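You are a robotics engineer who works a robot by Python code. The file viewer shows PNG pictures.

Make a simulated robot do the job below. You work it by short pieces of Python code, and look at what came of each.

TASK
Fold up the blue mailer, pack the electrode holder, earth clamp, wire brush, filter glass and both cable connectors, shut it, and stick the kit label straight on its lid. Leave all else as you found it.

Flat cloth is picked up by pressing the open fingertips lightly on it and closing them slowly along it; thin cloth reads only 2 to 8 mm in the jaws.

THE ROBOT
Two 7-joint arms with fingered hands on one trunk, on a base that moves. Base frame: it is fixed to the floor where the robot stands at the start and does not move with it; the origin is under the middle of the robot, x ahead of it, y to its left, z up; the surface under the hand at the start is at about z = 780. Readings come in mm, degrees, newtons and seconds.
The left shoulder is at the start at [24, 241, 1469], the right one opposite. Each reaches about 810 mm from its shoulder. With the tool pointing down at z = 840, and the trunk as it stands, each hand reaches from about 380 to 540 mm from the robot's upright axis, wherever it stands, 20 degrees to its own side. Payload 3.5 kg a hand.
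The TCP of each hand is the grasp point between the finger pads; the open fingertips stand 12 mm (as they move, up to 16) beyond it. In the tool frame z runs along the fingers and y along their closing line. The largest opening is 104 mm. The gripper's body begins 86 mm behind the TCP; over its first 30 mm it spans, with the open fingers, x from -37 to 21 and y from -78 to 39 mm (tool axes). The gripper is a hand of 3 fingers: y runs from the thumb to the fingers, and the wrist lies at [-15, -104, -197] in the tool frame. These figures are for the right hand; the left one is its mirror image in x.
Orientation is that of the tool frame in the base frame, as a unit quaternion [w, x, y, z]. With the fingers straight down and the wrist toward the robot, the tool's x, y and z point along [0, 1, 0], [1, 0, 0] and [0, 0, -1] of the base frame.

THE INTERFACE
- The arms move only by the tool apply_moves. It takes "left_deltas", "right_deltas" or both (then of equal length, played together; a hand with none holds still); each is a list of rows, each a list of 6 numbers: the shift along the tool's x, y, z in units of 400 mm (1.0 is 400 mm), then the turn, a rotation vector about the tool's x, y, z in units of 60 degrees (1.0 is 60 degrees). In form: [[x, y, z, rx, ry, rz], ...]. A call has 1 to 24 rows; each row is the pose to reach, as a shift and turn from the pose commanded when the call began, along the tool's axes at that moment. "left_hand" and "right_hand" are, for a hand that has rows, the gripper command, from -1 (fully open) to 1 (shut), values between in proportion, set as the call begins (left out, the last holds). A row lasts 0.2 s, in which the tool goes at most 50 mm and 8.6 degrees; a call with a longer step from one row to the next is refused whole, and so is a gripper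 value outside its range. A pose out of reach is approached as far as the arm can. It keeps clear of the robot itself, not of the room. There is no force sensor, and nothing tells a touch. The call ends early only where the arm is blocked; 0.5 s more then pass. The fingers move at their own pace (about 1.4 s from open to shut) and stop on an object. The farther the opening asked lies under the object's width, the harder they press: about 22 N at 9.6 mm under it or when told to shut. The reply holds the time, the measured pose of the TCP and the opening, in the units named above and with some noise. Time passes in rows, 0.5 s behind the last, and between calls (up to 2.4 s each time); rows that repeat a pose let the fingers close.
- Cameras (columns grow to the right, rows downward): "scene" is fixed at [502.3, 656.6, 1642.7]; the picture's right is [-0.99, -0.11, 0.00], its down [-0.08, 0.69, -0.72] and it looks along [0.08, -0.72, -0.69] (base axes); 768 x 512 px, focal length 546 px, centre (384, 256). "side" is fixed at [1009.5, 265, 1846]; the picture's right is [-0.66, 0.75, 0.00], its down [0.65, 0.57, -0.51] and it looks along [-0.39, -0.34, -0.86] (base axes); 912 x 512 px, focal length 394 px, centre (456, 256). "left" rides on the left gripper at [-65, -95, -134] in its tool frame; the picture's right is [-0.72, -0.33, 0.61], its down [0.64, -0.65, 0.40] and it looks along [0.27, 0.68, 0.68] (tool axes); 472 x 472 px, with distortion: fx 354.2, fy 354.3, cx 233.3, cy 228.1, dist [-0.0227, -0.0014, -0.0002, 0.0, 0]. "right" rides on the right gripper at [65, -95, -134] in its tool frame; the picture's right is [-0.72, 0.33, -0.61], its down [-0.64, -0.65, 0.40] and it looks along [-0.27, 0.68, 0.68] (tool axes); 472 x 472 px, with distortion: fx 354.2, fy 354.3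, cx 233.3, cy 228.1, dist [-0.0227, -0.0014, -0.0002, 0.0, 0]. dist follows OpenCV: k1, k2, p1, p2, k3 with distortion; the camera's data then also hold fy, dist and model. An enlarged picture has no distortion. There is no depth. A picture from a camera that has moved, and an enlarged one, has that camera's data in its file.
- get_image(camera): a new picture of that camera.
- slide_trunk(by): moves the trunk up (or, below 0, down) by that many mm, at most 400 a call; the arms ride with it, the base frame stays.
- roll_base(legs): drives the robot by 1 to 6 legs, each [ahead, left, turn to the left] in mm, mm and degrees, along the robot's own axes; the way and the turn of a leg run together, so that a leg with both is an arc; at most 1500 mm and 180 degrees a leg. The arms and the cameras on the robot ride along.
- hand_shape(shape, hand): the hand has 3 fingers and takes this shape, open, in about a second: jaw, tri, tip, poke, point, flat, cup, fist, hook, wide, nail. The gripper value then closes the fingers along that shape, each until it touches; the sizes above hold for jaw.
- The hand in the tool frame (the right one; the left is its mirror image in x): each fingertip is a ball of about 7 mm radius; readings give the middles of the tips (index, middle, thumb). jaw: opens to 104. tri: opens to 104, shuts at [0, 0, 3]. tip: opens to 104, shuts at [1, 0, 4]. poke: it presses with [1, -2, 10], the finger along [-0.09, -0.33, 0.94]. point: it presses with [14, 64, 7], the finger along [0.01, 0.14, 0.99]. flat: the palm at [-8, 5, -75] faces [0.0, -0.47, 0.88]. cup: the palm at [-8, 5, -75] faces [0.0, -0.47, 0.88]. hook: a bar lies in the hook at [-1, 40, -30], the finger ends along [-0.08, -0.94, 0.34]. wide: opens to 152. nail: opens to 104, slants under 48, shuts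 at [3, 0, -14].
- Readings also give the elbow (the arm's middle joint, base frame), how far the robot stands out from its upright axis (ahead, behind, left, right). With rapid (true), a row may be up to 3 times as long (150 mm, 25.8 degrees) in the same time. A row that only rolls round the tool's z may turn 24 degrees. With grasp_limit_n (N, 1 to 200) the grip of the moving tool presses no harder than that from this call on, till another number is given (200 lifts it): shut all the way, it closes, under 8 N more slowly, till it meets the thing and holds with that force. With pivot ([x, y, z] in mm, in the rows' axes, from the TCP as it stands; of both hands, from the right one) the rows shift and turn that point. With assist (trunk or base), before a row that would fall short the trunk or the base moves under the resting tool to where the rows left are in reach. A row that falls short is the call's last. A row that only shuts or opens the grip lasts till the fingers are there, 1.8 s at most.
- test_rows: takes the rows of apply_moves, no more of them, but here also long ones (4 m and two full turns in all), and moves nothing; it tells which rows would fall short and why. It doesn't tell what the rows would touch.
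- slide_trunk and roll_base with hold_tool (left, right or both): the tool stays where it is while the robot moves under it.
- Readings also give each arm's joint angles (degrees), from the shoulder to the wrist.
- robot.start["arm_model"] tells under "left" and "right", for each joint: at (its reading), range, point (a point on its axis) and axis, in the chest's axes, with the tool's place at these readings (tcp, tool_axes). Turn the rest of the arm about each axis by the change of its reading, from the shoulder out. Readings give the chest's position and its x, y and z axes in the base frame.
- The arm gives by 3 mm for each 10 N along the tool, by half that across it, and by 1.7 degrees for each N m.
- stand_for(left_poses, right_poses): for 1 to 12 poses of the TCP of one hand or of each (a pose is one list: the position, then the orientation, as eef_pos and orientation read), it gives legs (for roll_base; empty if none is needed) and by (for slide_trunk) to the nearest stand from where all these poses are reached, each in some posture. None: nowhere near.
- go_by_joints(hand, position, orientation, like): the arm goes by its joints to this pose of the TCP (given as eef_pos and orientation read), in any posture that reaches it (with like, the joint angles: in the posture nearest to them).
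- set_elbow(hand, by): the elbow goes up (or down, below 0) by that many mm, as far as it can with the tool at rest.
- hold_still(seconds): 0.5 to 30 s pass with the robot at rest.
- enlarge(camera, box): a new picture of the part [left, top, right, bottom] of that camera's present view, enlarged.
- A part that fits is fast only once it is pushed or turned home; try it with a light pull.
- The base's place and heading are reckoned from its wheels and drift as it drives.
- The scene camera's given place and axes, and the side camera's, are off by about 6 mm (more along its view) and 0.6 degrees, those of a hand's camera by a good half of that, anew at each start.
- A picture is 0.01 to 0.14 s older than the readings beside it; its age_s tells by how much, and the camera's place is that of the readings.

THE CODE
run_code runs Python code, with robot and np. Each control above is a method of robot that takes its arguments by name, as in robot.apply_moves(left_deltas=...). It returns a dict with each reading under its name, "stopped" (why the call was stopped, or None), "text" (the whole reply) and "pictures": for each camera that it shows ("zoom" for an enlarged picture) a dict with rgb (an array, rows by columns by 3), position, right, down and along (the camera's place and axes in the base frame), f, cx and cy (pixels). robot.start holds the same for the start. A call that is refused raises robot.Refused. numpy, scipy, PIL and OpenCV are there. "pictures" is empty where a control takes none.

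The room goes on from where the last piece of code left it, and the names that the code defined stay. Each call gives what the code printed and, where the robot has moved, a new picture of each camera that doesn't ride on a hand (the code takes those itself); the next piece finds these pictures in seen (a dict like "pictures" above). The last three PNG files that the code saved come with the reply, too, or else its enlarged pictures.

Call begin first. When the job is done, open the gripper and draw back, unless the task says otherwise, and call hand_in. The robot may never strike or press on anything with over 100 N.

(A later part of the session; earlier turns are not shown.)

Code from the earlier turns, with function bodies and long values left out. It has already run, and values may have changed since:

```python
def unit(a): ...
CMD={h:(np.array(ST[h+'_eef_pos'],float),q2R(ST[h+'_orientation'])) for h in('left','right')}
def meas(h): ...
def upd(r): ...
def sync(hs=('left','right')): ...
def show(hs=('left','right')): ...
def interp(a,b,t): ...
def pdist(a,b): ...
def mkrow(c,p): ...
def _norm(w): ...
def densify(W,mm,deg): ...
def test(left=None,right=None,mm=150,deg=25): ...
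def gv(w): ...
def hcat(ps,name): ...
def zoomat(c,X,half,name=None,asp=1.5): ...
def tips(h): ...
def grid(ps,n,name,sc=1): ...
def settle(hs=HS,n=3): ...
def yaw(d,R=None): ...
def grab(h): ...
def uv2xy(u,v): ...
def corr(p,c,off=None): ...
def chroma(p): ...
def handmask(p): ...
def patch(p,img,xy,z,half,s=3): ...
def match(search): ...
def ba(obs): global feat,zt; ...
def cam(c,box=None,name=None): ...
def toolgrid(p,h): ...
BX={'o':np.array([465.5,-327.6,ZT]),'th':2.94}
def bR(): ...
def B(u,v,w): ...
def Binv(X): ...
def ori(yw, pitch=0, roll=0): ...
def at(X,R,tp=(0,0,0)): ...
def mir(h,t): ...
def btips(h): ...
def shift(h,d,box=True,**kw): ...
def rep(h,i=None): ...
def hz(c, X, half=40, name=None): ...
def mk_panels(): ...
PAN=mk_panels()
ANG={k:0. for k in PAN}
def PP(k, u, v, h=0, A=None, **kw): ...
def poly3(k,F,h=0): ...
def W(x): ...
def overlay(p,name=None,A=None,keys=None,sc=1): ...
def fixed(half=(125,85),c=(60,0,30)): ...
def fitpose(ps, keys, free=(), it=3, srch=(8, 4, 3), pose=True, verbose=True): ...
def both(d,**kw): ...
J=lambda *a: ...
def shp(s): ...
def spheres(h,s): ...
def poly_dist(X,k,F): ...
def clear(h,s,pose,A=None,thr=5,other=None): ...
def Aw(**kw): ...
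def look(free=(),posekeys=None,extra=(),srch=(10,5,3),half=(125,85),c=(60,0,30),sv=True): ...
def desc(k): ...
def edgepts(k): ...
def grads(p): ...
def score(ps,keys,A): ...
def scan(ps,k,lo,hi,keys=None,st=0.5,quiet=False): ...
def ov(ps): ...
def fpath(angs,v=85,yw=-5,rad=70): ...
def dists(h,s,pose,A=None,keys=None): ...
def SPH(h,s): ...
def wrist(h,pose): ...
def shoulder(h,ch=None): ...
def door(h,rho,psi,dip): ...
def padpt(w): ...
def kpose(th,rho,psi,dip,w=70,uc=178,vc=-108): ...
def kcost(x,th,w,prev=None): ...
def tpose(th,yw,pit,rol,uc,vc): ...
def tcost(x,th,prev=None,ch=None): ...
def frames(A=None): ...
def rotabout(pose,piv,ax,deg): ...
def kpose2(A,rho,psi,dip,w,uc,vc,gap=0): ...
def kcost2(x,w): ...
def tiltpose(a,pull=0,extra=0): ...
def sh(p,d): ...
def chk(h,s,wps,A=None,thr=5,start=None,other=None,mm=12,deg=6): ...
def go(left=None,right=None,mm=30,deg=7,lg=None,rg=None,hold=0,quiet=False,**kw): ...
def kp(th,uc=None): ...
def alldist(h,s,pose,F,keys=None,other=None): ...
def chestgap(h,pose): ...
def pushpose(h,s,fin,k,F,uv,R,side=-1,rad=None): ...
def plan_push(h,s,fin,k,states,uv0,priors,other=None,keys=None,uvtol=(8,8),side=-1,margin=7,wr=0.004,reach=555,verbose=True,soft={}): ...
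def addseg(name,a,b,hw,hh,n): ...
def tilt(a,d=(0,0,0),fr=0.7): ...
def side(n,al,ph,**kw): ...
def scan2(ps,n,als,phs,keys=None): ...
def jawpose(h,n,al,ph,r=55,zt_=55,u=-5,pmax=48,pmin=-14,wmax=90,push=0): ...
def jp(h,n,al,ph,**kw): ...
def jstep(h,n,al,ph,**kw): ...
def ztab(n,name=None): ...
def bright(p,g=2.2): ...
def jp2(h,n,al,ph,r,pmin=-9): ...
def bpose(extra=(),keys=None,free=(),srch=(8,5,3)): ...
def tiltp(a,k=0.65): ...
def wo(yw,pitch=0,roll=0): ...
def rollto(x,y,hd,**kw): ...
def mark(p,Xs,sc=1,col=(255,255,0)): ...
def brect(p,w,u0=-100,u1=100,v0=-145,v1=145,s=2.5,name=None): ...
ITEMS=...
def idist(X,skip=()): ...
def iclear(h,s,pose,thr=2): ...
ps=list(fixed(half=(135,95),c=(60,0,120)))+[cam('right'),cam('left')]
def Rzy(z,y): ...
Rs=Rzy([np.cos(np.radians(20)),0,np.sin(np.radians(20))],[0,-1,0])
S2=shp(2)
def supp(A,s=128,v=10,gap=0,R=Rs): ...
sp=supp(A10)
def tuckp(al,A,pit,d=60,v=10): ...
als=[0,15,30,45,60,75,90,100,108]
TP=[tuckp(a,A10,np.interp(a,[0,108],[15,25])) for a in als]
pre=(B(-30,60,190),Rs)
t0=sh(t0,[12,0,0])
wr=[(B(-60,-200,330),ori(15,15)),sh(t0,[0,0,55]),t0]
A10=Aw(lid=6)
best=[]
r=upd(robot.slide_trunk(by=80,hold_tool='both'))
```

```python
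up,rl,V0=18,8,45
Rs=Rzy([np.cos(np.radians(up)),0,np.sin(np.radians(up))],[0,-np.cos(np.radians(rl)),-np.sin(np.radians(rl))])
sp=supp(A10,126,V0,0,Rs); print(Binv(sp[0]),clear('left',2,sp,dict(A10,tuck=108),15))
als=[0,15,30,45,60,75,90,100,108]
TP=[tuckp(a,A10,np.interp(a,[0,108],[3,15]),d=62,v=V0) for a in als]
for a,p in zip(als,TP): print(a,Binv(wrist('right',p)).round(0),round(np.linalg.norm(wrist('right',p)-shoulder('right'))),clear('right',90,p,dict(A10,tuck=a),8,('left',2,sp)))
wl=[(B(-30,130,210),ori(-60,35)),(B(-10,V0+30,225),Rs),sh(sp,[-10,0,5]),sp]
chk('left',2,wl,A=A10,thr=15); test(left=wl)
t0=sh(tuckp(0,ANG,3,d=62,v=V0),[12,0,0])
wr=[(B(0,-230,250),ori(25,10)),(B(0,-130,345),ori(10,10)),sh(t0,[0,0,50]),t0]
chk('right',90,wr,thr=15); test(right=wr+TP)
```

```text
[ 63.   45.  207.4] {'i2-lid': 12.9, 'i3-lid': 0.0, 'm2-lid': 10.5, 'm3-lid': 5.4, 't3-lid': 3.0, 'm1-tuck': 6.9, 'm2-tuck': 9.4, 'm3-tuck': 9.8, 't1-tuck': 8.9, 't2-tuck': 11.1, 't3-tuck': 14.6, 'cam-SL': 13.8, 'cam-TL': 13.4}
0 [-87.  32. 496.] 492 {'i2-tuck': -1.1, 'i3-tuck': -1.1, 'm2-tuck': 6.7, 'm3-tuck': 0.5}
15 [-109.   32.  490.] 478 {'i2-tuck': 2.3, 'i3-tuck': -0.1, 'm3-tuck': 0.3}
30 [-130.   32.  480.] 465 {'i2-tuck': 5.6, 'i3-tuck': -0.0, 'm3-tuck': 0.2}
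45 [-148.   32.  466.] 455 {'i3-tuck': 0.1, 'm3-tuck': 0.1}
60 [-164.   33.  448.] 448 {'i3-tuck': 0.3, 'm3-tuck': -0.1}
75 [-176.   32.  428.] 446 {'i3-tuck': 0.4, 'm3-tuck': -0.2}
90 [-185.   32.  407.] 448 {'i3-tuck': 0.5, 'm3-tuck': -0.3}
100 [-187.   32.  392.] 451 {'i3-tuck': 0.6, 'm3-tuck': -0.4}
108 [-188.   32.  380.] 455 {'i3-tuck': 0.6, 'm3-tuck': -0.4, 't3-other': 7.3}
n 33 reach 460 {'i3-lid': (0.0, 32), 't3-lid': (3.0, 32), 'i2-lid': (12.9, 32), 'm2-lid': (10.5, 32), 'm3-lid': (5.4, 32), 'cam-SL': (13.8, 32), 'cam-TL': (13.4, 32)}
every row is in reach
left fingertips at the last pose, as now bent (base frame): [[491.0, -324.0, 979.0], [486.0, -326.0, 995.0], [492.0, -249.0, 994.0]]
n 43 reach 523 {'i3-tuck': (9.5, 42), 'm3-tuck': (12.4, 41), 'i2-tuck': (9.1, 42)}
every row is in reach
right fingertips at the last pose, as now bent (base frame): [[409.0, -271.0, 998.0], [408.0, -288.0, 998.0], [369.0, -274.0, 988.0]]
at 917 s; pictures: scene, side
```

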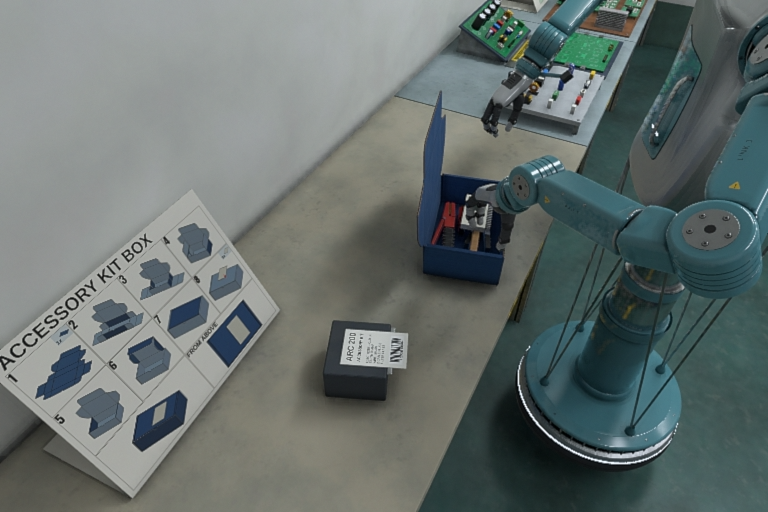

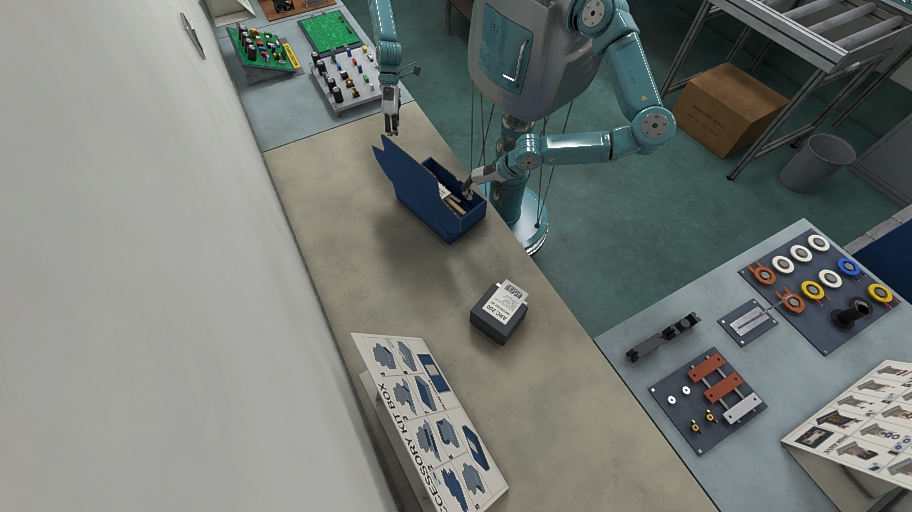

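```python
go(left=wl[0],lg=1,quiet=True,grasp_limit_n=200); go(left=wl[1],quiet=True); go(left=wl[2:],mm=10,quiet=True); rep('left')
go(right=wr[:3],rg=gv(90),quiet=True); go(right=wr[3],mm=10,quiet=True); rep('right'); show()
go(right=TP[:2],mm=6,quiet=True); rep('right'); rep('left')
go(right=TP[2:4],mm=6,quiet=True); rep('right'); rep('left')
ANG.update(lid=6,tuck=45)
ps=list(fixed(half=(135,95),c=(60,0,120)))+[cam('right'),cam('left')]
fitpose(ps[:2],['base','F','SR','TR','SL','TL','K'])
fitpose(ps[:2],['lid','tuck','fL','fR'],free=['lid','tuck'],pose=False,srch=(8,5,3))
hcat([overlay(p) for p in ps[:2]],'z1.png'); hcat([overlay(p) for p in ps[2:]],'z2.png')
```

```text
left err [ 1.9 -0.4  1.4] tips [ 71.   43.6 202.1] [ 64.6  41.7 220.4] [ 65.5  47.  210.6] w 0.1
right err [ 2.4  0.8 -0.6] tips [123.5  55.4 301.9] [124.4  36.1 302.1] [ 18.5  48.3 296.7] w 91.0
left p [ 487.6 -288.1  988.6] err [ 1.7 -0.6  1.7] rot err 0.2 w 0.1 q [  14.   35.  -52.   88.   50.   32. -124.]
right p [ 494.9 -285.1 1082.7] err [ 2.5  0.5 -0.6] rot err 0.5 w 91.0 q [ 85. -16. -91.  63.  43. -78.  79.]
right err [ 1.6  0.7 -0.1] tips [ 66.1  53.7 302.7] [ 66.7  36.8 303.9] [-40.4  48.3 294.7] w 91.4
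left err [-1.1 -1.3  0.7] tips [ 66.7  42.6 202.6] [ 61.5  40.8 219.7] [ 62.5  46.2 209.9] w 0.1
right err [3.  0.8 1.4] tips [ 38.1  54.9 291.1] [ 37.2  36.7 291.5] [-67.4  48.1 275.6] w 91.0
left err [-1.8 -1.1 -1.4] tips [ 66.   42.8 200.5] [ 60.9  40.9 217.6] [ 61.8  46.3 207.8] w 0.1
n 92 med 0.68 o [ 423.1 -323.6  779.5] th -7.89 {}
n 66 med 0.54 o [ 423.1 -323.6  779.5] th -7.89 {'lid': np.float64(10.2), 'tuck': np.float64(29.8)}
at 934 s; pictures: scene, side, z1.png, z2.png
```

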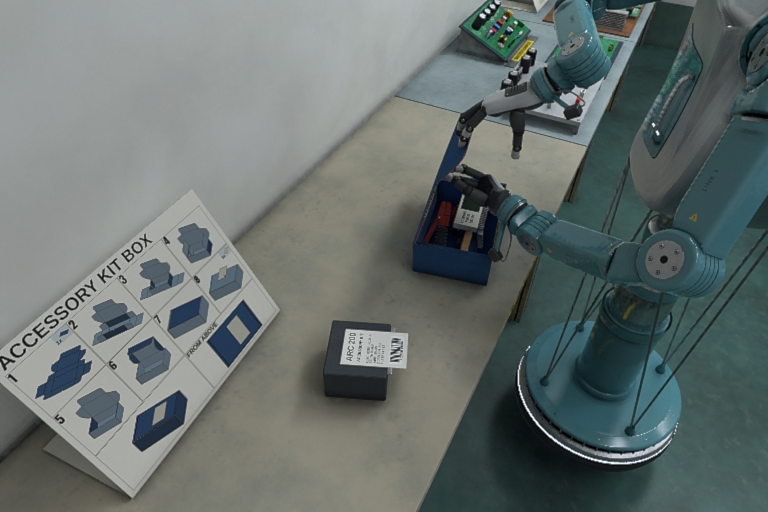

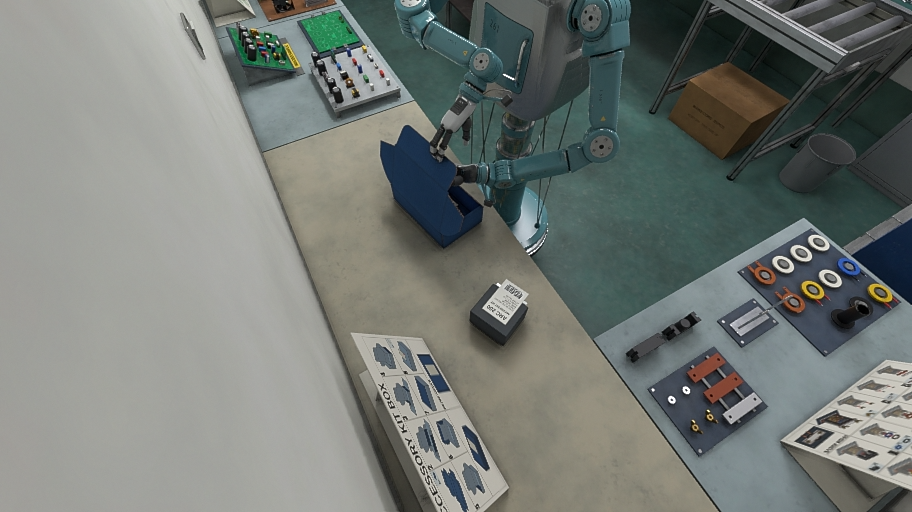

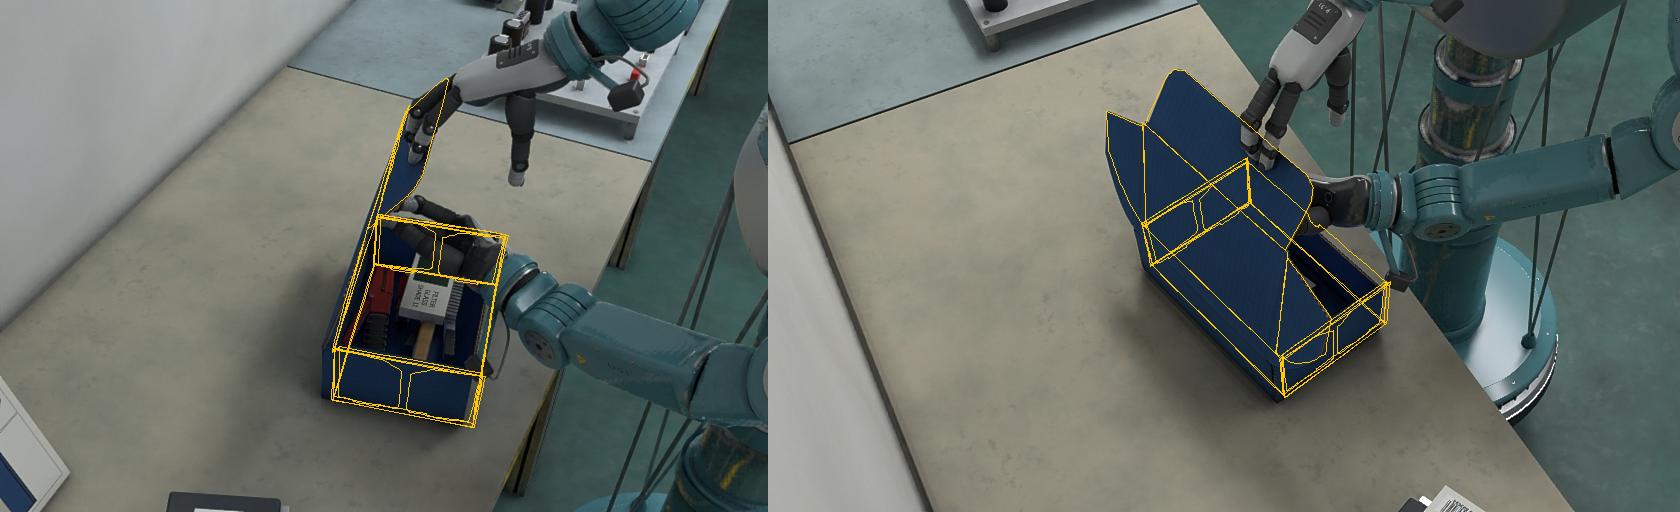

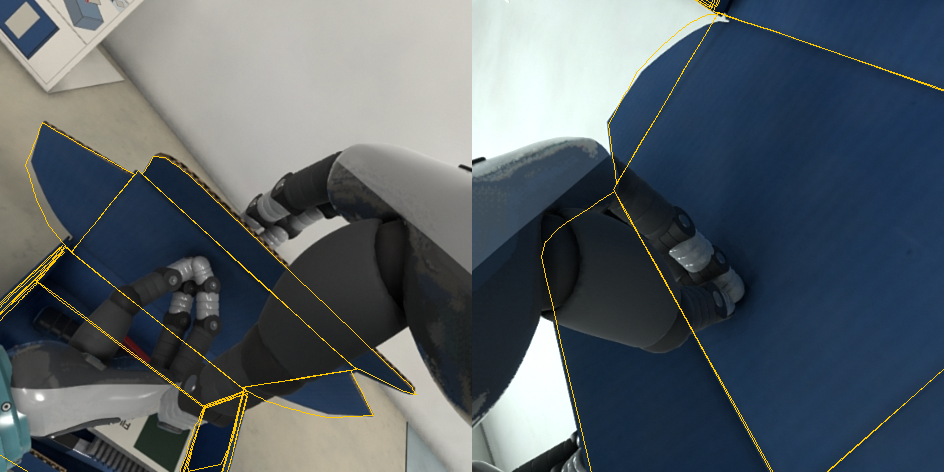

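```python
BX['o']=BX['o']+bR()@np.array([10,0,0]); ANG['lid']=15
fitpose(ps[:2],['base','F','SR','TR','SL','TL','K','lid','tuck','fL','fR'],free=['lid','tuck'],srch=(14,10,6,4,3))
fitpose(ps,['base','F','SR','TR','SL','TL','K','lid','tuck','fL','fR'],free=['lid','tuck','K'],srch=(4,3))
hcat([overlay(p) for p in ps[:2]],'z1.png'); hcat([overlay(p) for p in ps[2:]],'z2.png')
rep('left'); rep('right')
```

```text
n 274 med 0.48 o [ 435.4 -325.3  779.5] th -8.50 {'lid': np.float64(16.5), 'tuck': np.float64(19.3)}
n 405 med 0.46 o [ 435.8 -324.8  779.5] th -8.35 {'lid': np.float64(14.3), 'tuck': np.float64(21.7), 'K': np.float64(88.9)}
left err [-1.8 -1.2 -1.4] tips [ 47.3  42.1 200.5] [ 42.3  39.9 217.6] [ 42.9  45.4 207.8] w 0.1
right err [3.  1.  1.4] tips [ 18.8  52.7 291.1] [ 18.8  34.5 291.5] [-86.2  40.4 275.6] w 91.0
at 934 s; pictures: z1.png, z2.png
```

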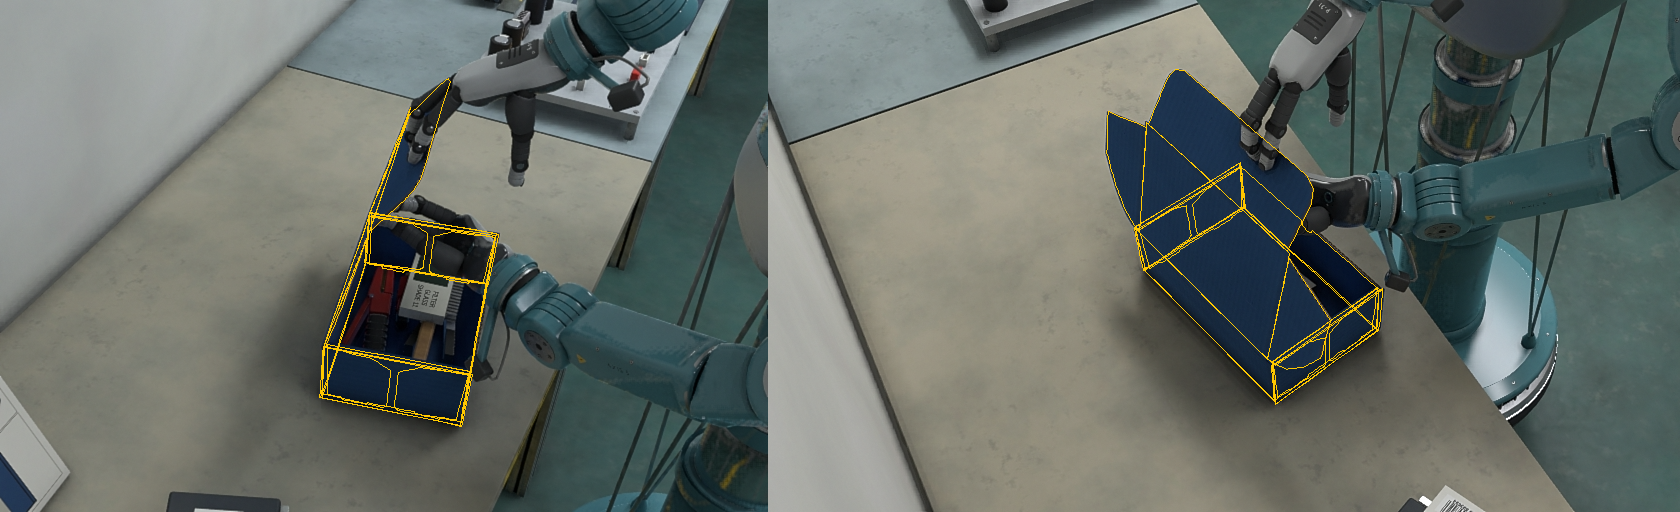

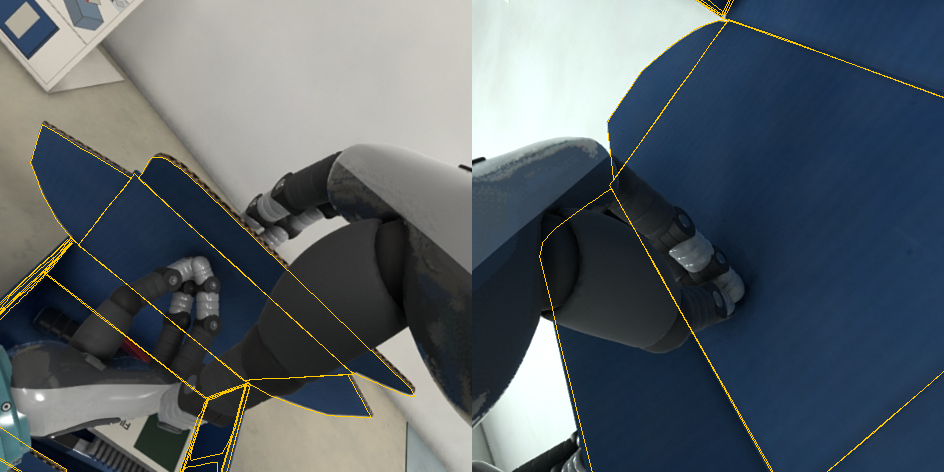

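```python
cur=CMD['right']
go(right=sh(cur,[45,0,14]),mm=8,quiet=True); rep('right')
ps=list(fixed(half=(135,95),c=(60,0,120)))+[cam('right'),cam('left')]
ANG.update(lid=5,tuck=4)
fitpose(ps,['base','F','SR','TR','SL','TL','K','lid','tuck','fL','fR'],free=['lid','tuck'],srch=(14,10,6,4,3))
hcat([overlay(p) for p in ps[:2]],'z1.png')
A10=Aw(lid=14); V0=15
up,rl=22,14
Rs=Rzy([np.cos(np.radians(up)),0,np.sin(np.radians(up))],[0,-np.cos(np.radians(rl)),-np.sin(np.radians(rl))])
for s in (136,140,144):
    sp=supp(A10,s,V0,0,Rs); print(s,[ (a,min([v for k,v in clear('left',2,sp,dict(A10,tuck=a),30).items() if k.endswith('tuck')]+[30])) for a in (45,60,75,90)],{k:v for k,v in clear('left',2,sp,A10,15).items() if 'tuck' not in k})
```

```text
right err [ 2.2  1.6 -0.1] tips [ 61.5  52.4 302.3] [ 61.8  35.5 302.7] [-42.   40.9 288.6] w 91.2
n 372 med 0.44 o [ 435.3 -324.8  779.5] th -8.39 {'lid': np.float64(7.6), 'tuck': np.float64(6.4)}
136 [(45, 10.1), (60, 9.7), (75, 8.0), (90, 5.3)] {'cam-F': 10.7, 'i2-lid': 13.1, 'i3-lid': -0.0, 'm2-lid': 9.1, 'm3-lid': 4.0, 't3-lid': 2.4, 'cam-eFL': 12.6, 'cam-SL': 8.1, 'cam-TL': 7.4, 'cam-IL': 10.9}
140 [(45, 7.2), (60, 6.2), (75, 4.2), (90, 1.3)] {'cam-F': 14.4, 'i2-lid': 13.1, 'i3-lid': -0.0, 'm2-lid': 9.1, 'm3-lid': 4.0, 't3-lid': 2.4, 'cam-SL': 12.0, 'cam-TL': 11.2, 'cam-IL': 14.6}
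144 [(45, 4.4), (60, 2.7), (75, 0.3), (90, -2.7)] {'i2-lid': 13.1, 'i3-lid': -0.0, 'm2-lid': 9.1, 'm3-lid': 4.0, 't3-lid': 2.4}
at 935 s; pictures: scene, side, z1.png
```

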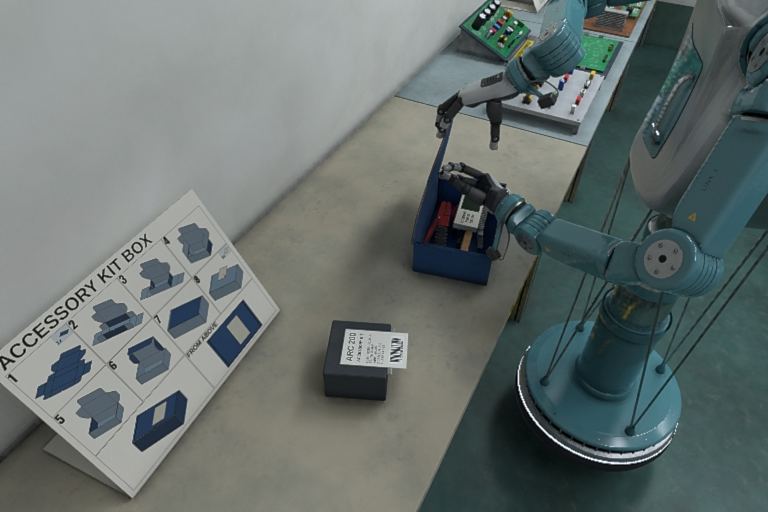

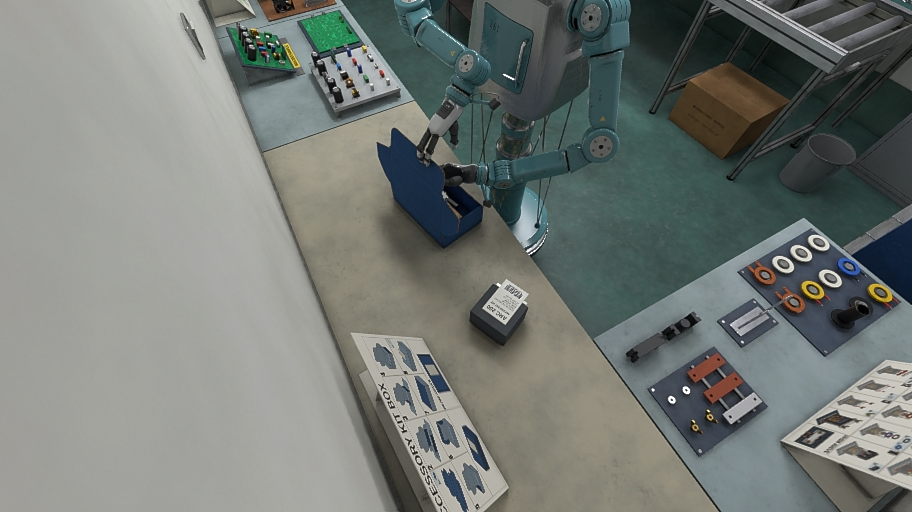

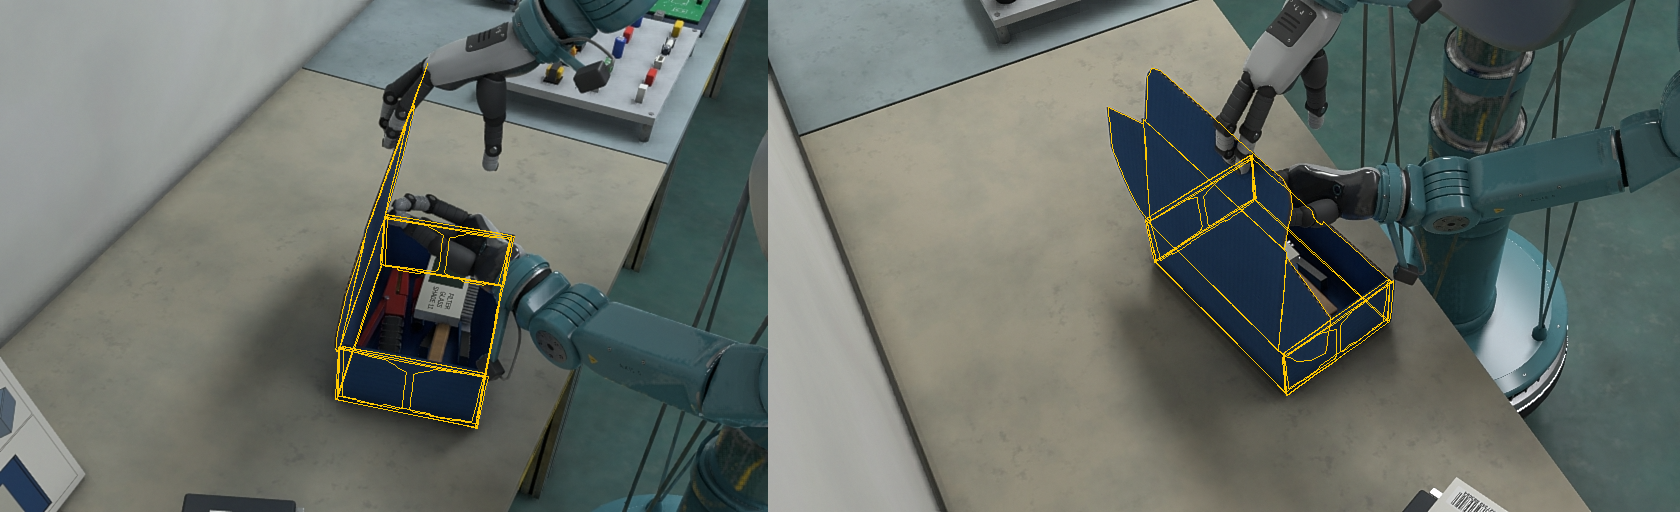

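```python
go(right=sh(CMD['right'],[25,0,3]),mm=10,quiet=True)
sp=supp(A10,142,V0,0,Rs)
p0=sh(CMD['right'],[0,V0-43,0])
test(left=[sp])
go(left=[sh(CMD['left'],[-8,0,5]),sp],right=[CMD['right'],p0],mm=10,quiet=True); rep('left')
als=[0,12,24,36,48,60]
TP=[tuckp(a,A10,np.interp(a,[0,108],[3,15]),d=64,v=V0) for a in als]
print([clear('right',90,p,dict(A10,tuck=a),3,('left',2,sp)) for a,p in zip(als,TP)])
go(right=TP,mm=6,quiet=True); rep('right'); rep('left')
def lidfit(extra=('right','left'),free=('lid','tuck'),srch=(14,10,6,4,3),keys=('base','F','SR','TR','SL','TL','K','lid','tuck','fL','fR')):
    ps=list(fixed(half=(135,95),c=(40,0,110)))+[cam(h) for h in extra]
    fitpose(ps,list(keys),free=list(free),srch=srch)
    hcat([overlay(p) for p in ps[:2]],'z1.png')
    if extra: hcat([overlay(p,sc=1.3) for p in ps[2:]],'z2.png')
    return ps
ANG.update(lid=16,tuck=52); ps=lidfit()
```

```text
every row is in reach
left fingertips at the last pose, as now bent (base frame): [[483.0, -316.0, 994.0], [476.0, -318.0, 1010.0], [478.0, -313.0, 1001.0]]
left err [1.3 0.2 0.1] tips [ 45.2  14.7 213.3] [ 38.8  11.2 229.7] [ 40.3  17.5 220.5] w 0.1
[{'i2-tuck': 1.8, 'i3-tuck': -0.2, 'm3-tuck': 0.4}, {'i3-tuck': -0.1, 'm3-tuck': 0.3}, {'i3-tuck': 0.0, 'm3-tuck': 0.2}, {'i3-tuck': 0.1, 'm3-tuck': 0.1}, {'i3-tuck': 0.2, 'm3-tuck': -0.0}, {'i3-tuck': 0.3, 'm3-tuck': -0.1}]
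right err [2.2 0.4 0.5] tips [-10.1  25.4 265.5] [ -7.8   6.4 265.1] [-112.4   17.6  247.9] w 89.8
left err [-1.6 -0.2  1.1] tips [ 42.9  14.7 214.6] [ 35.9  10.8 230.7] [ 37.3  17.  221.5] w 0.1
n 385 med 0.61 o [ 435.6 -324.7  779.5] th -8.26 {'lid': np.float64(14.8), 'tuck': np.float64(55.2)}
at 942 s; pictures: scene, side, z1.png, z2.png
```

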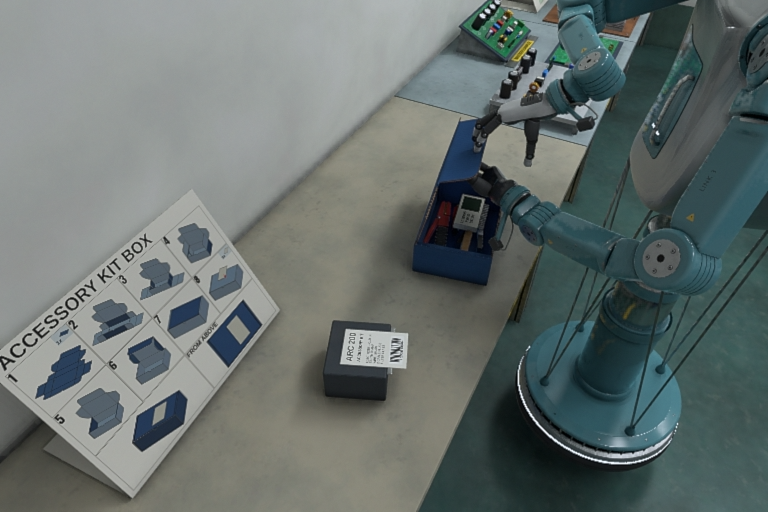

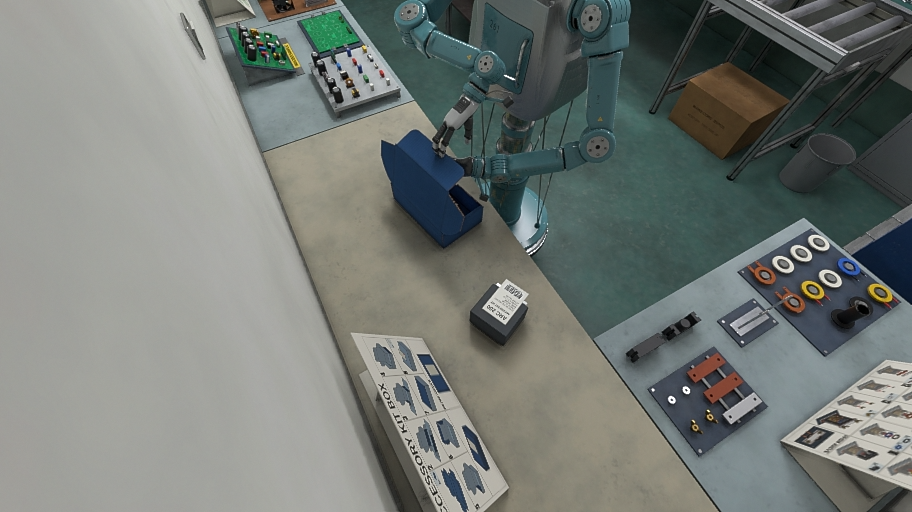

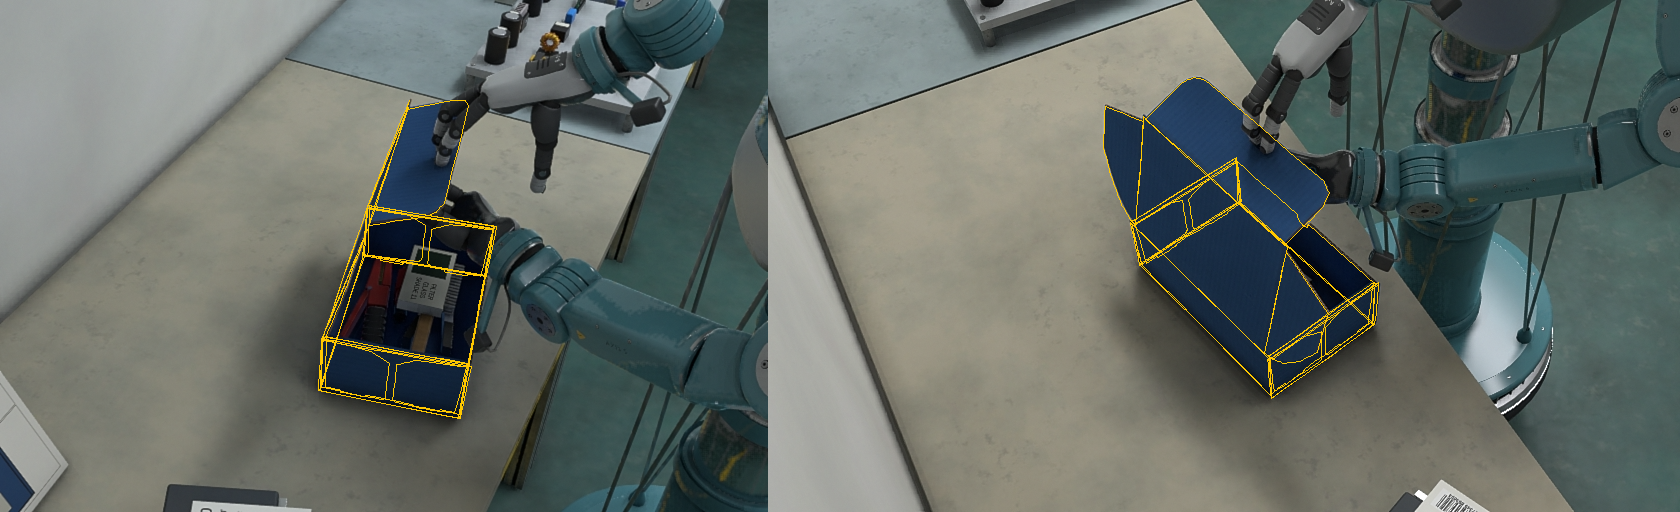

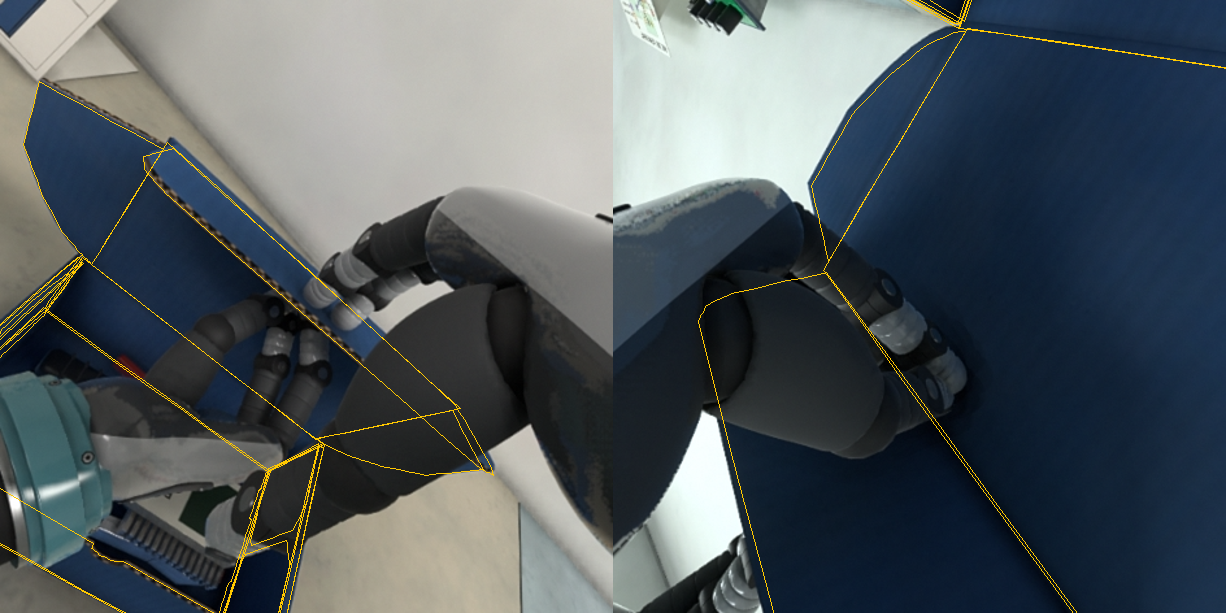

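```python
A10=Aw(lid=14)
def tk(a): return tuckp(a,A10,np.interp(a,[0,108],[3,15]),d=64,v=V0)
go(right=[tk(a) for a in (70,80,87)],mm=6,quiet=True); rep('right'); rep('left')
wl=[sh(CMD['left'],[-20,12,-5]),sh(CMD['left'],[-80,70,-14]),sh(CMD['left'],[-95,160,-14])]
chk('left',2,wl,A=Aw(tuck=85),thr=12,other=('right',90,CMD['right'])); test(left=wl)
print(clear('left',2,wl[-1],Aw(tuck=108),30,('right',90,tk(108))))
```

```text
right err [0.5 1.5 3.3] tips [-16.   25.5 239.1] [-17.7   7.8 237.8] [-118.8   18.8  215.6] w 90.7
left err [0.5 0.3 1. ] tips [ 44.8  15.  214.5] [ 37.8  11.  230.6] [ 39.3  17.3 221.4] w 0.1
n 17 reach 452 {'i3-lid': (8.7, 0), 't3-lid': (11.0, 0), 'm1-tuck': (11.8, 0), 'm2-tuck': (4.2, 0), 'm3-tuck': (1.0, 0), 't1-tuck': (11.8, 0), 't2-tuck': (8.7, 0), 't3-tuck': (7.4, 0), 'm1-other': (5.2, 2), 'm2-other': (-1.0, 4), 't2-other': (10.8, 0), 'm3-other': (-1.0, 4), 'palm-other': (7.6, 5), 't3-other': (11.5, 1)}
every row is in reach
left fingertips at the last pose, as now bent (base frame): [[411.0, -144.0, 979.0], [404.0, -146.0, 995.0], [406.0, -142.0, 986.0]]
{}
at 945 s; pictures: scene, side
```

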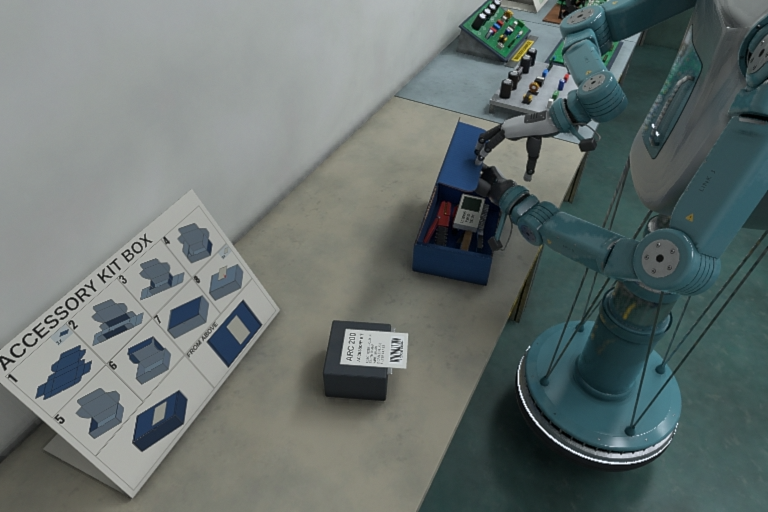

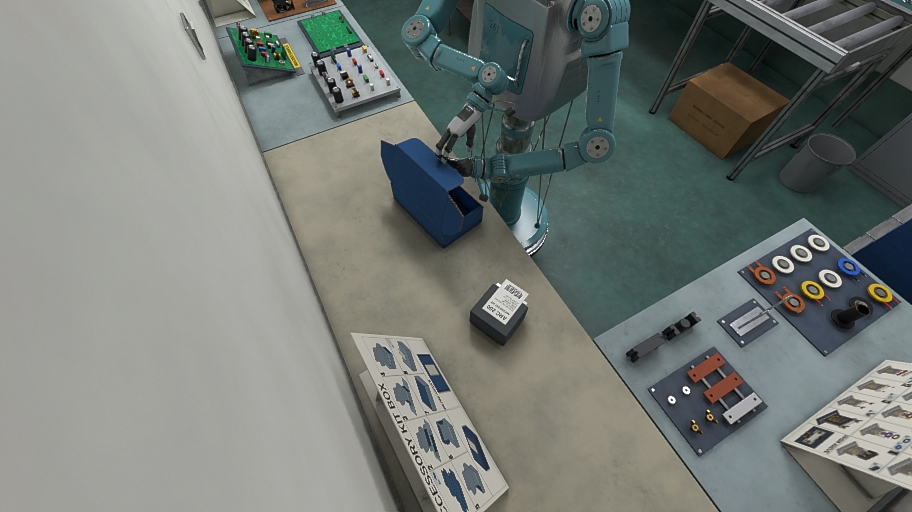

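```python
c0=CMD['left']
wl=[sh(c0,[-10,5,-4]),sh(c0,[-25,50,-8]),sh(c0,[-70,110,-14]),sh(c0,[-95,160,-14])]
chk('left',2,wl,A=Aw(tuck=85),thr=10,other=('right',90,CMD['right']))
go(left=wl[:2],mm=8,quiet=True); go(left=wl[2:],mm=20,quiet=True); rep('right')
ANG.update(lid=16,tuck=80); ps=lidfit()
```

```text
n 17 reach 453 {'i3-lid': (9.1, 0), 'm2-tuck': (5.7, 0), 'm3-tuck': (2.4, 0), 't3-tuck': (8.8, 0), 'm1-other': (5.8, 2), 'm2-other': (6.1, 2)}
right err [0.1 1.2 0.9] tips [-16.5  25.  236.9] [-17.    8.4 236.2] [-119.2   18.5  213. ] w 91.8
n 506 med 0.71 o [ 435.6 -324.6  779.5] th -8.19 {'lid': np.float64(13.3), 'tuck': np.float64(87.2)}
at 949 s; pictures: scene, side, z1.png, z2.png
```

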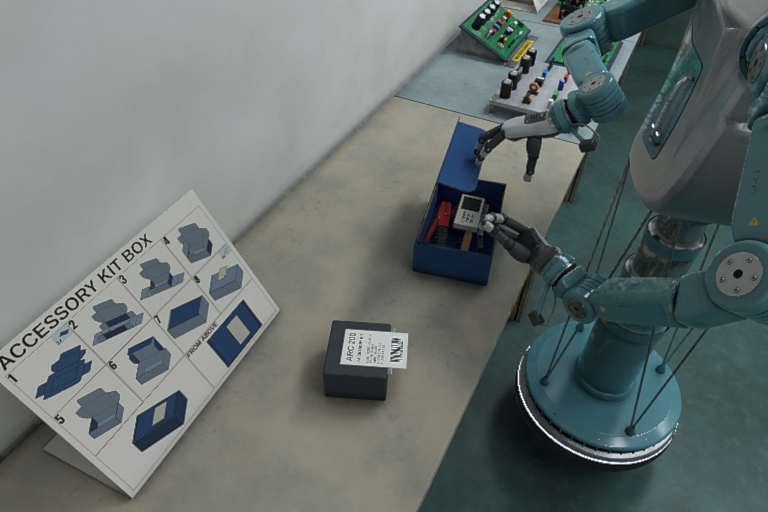

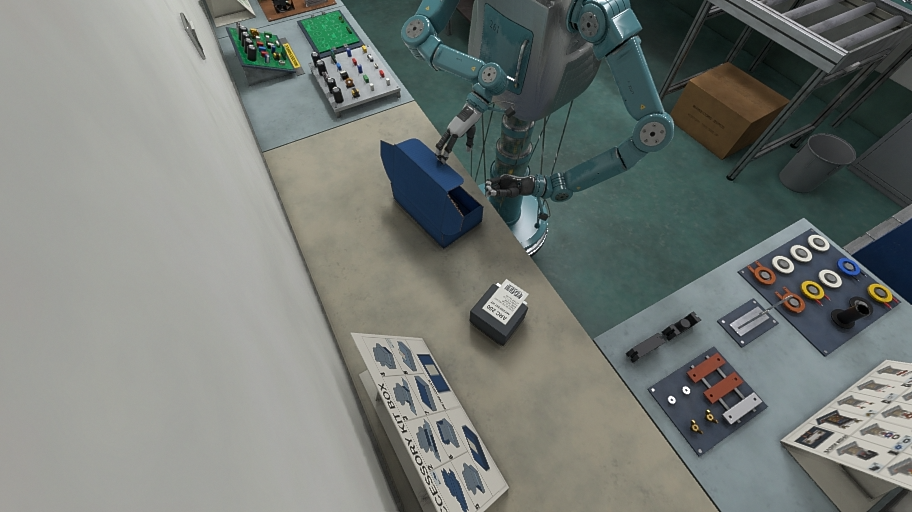

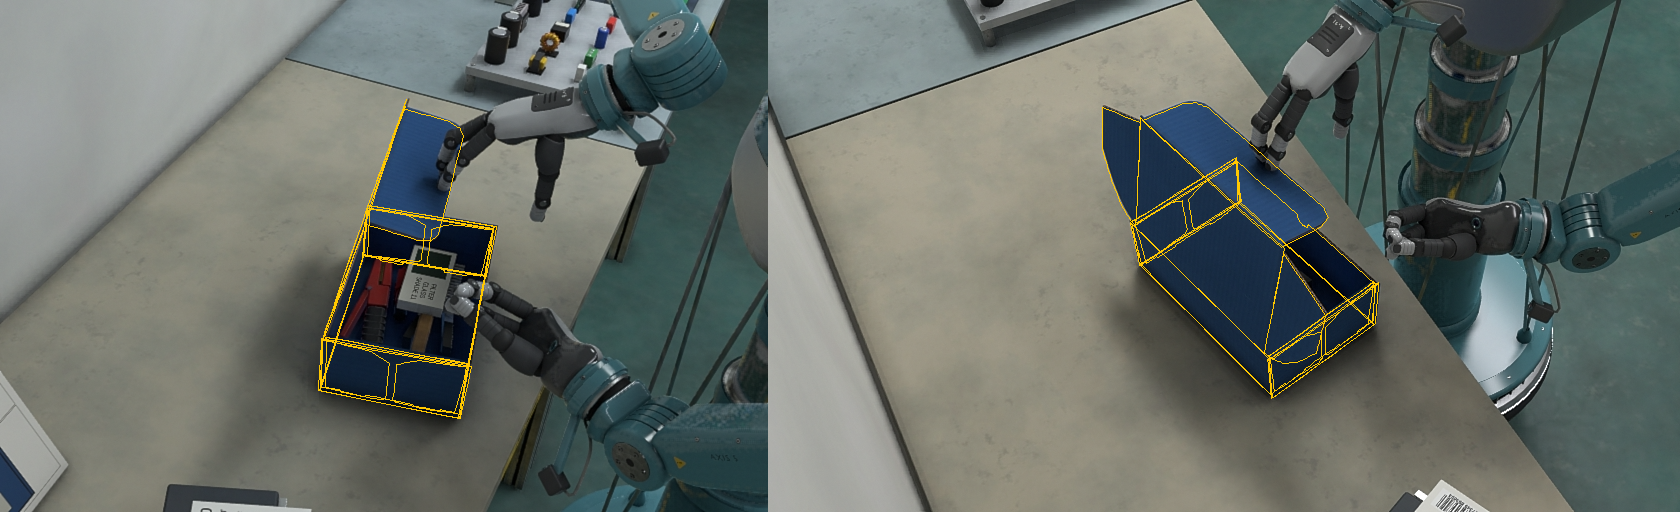

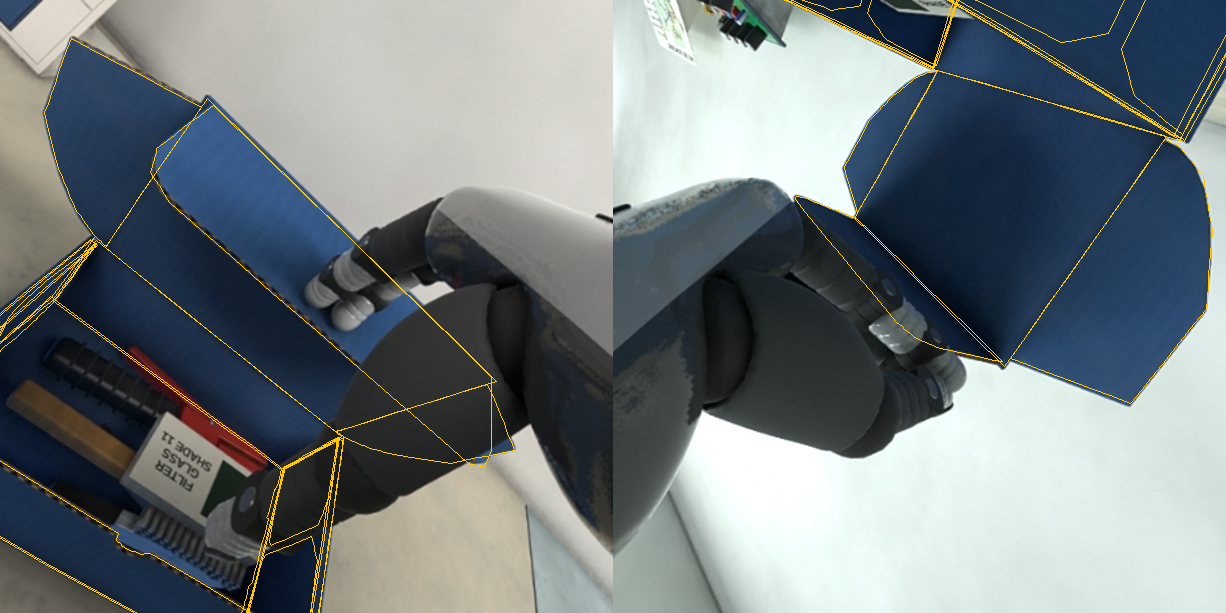

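```python
A10=Aw(lid=13)
go(right=[tk(a) for a in (95,102)],mm=5,quiet=True); rep('right')
ANG.update(lid=13,tuck=101); ps=lidfit(srch=(8,5,3))
wr=[tuckp(a,Aw(lid=l),np.interp(a,[0,108],[3,15]),d=64,v=V0) for a,l in ((90,12),(78,10),(66,8),(56,6))]
go(right=wr,mm=8,quiet=True); go(right=sh(CMD['right'],[-10,0,40]),quiet=True)
ANG.update(lid=2,tuck=70); ps=lidfit()
```

```text
right err [0.1 1.2 1.9] tips [-11.2  25.3 222.6] [-11.6   8.7 222. ] [-113.2   18.2  196.5] w 91.9
n 504 med 0.68 o [ 435.7 -325.2  779.5] th -8.28 {'lid': np.float64(12.7), 'tuck': np.float64(101.6)}
n 540 med 0.61 o [ 435.3 -325.   779.5] th -8.41 {'lid': np.float64(5.7), 'tuck': np.float64(68.3)}
at 954 s; pictures: scene, side, z1.png, z2.png
```

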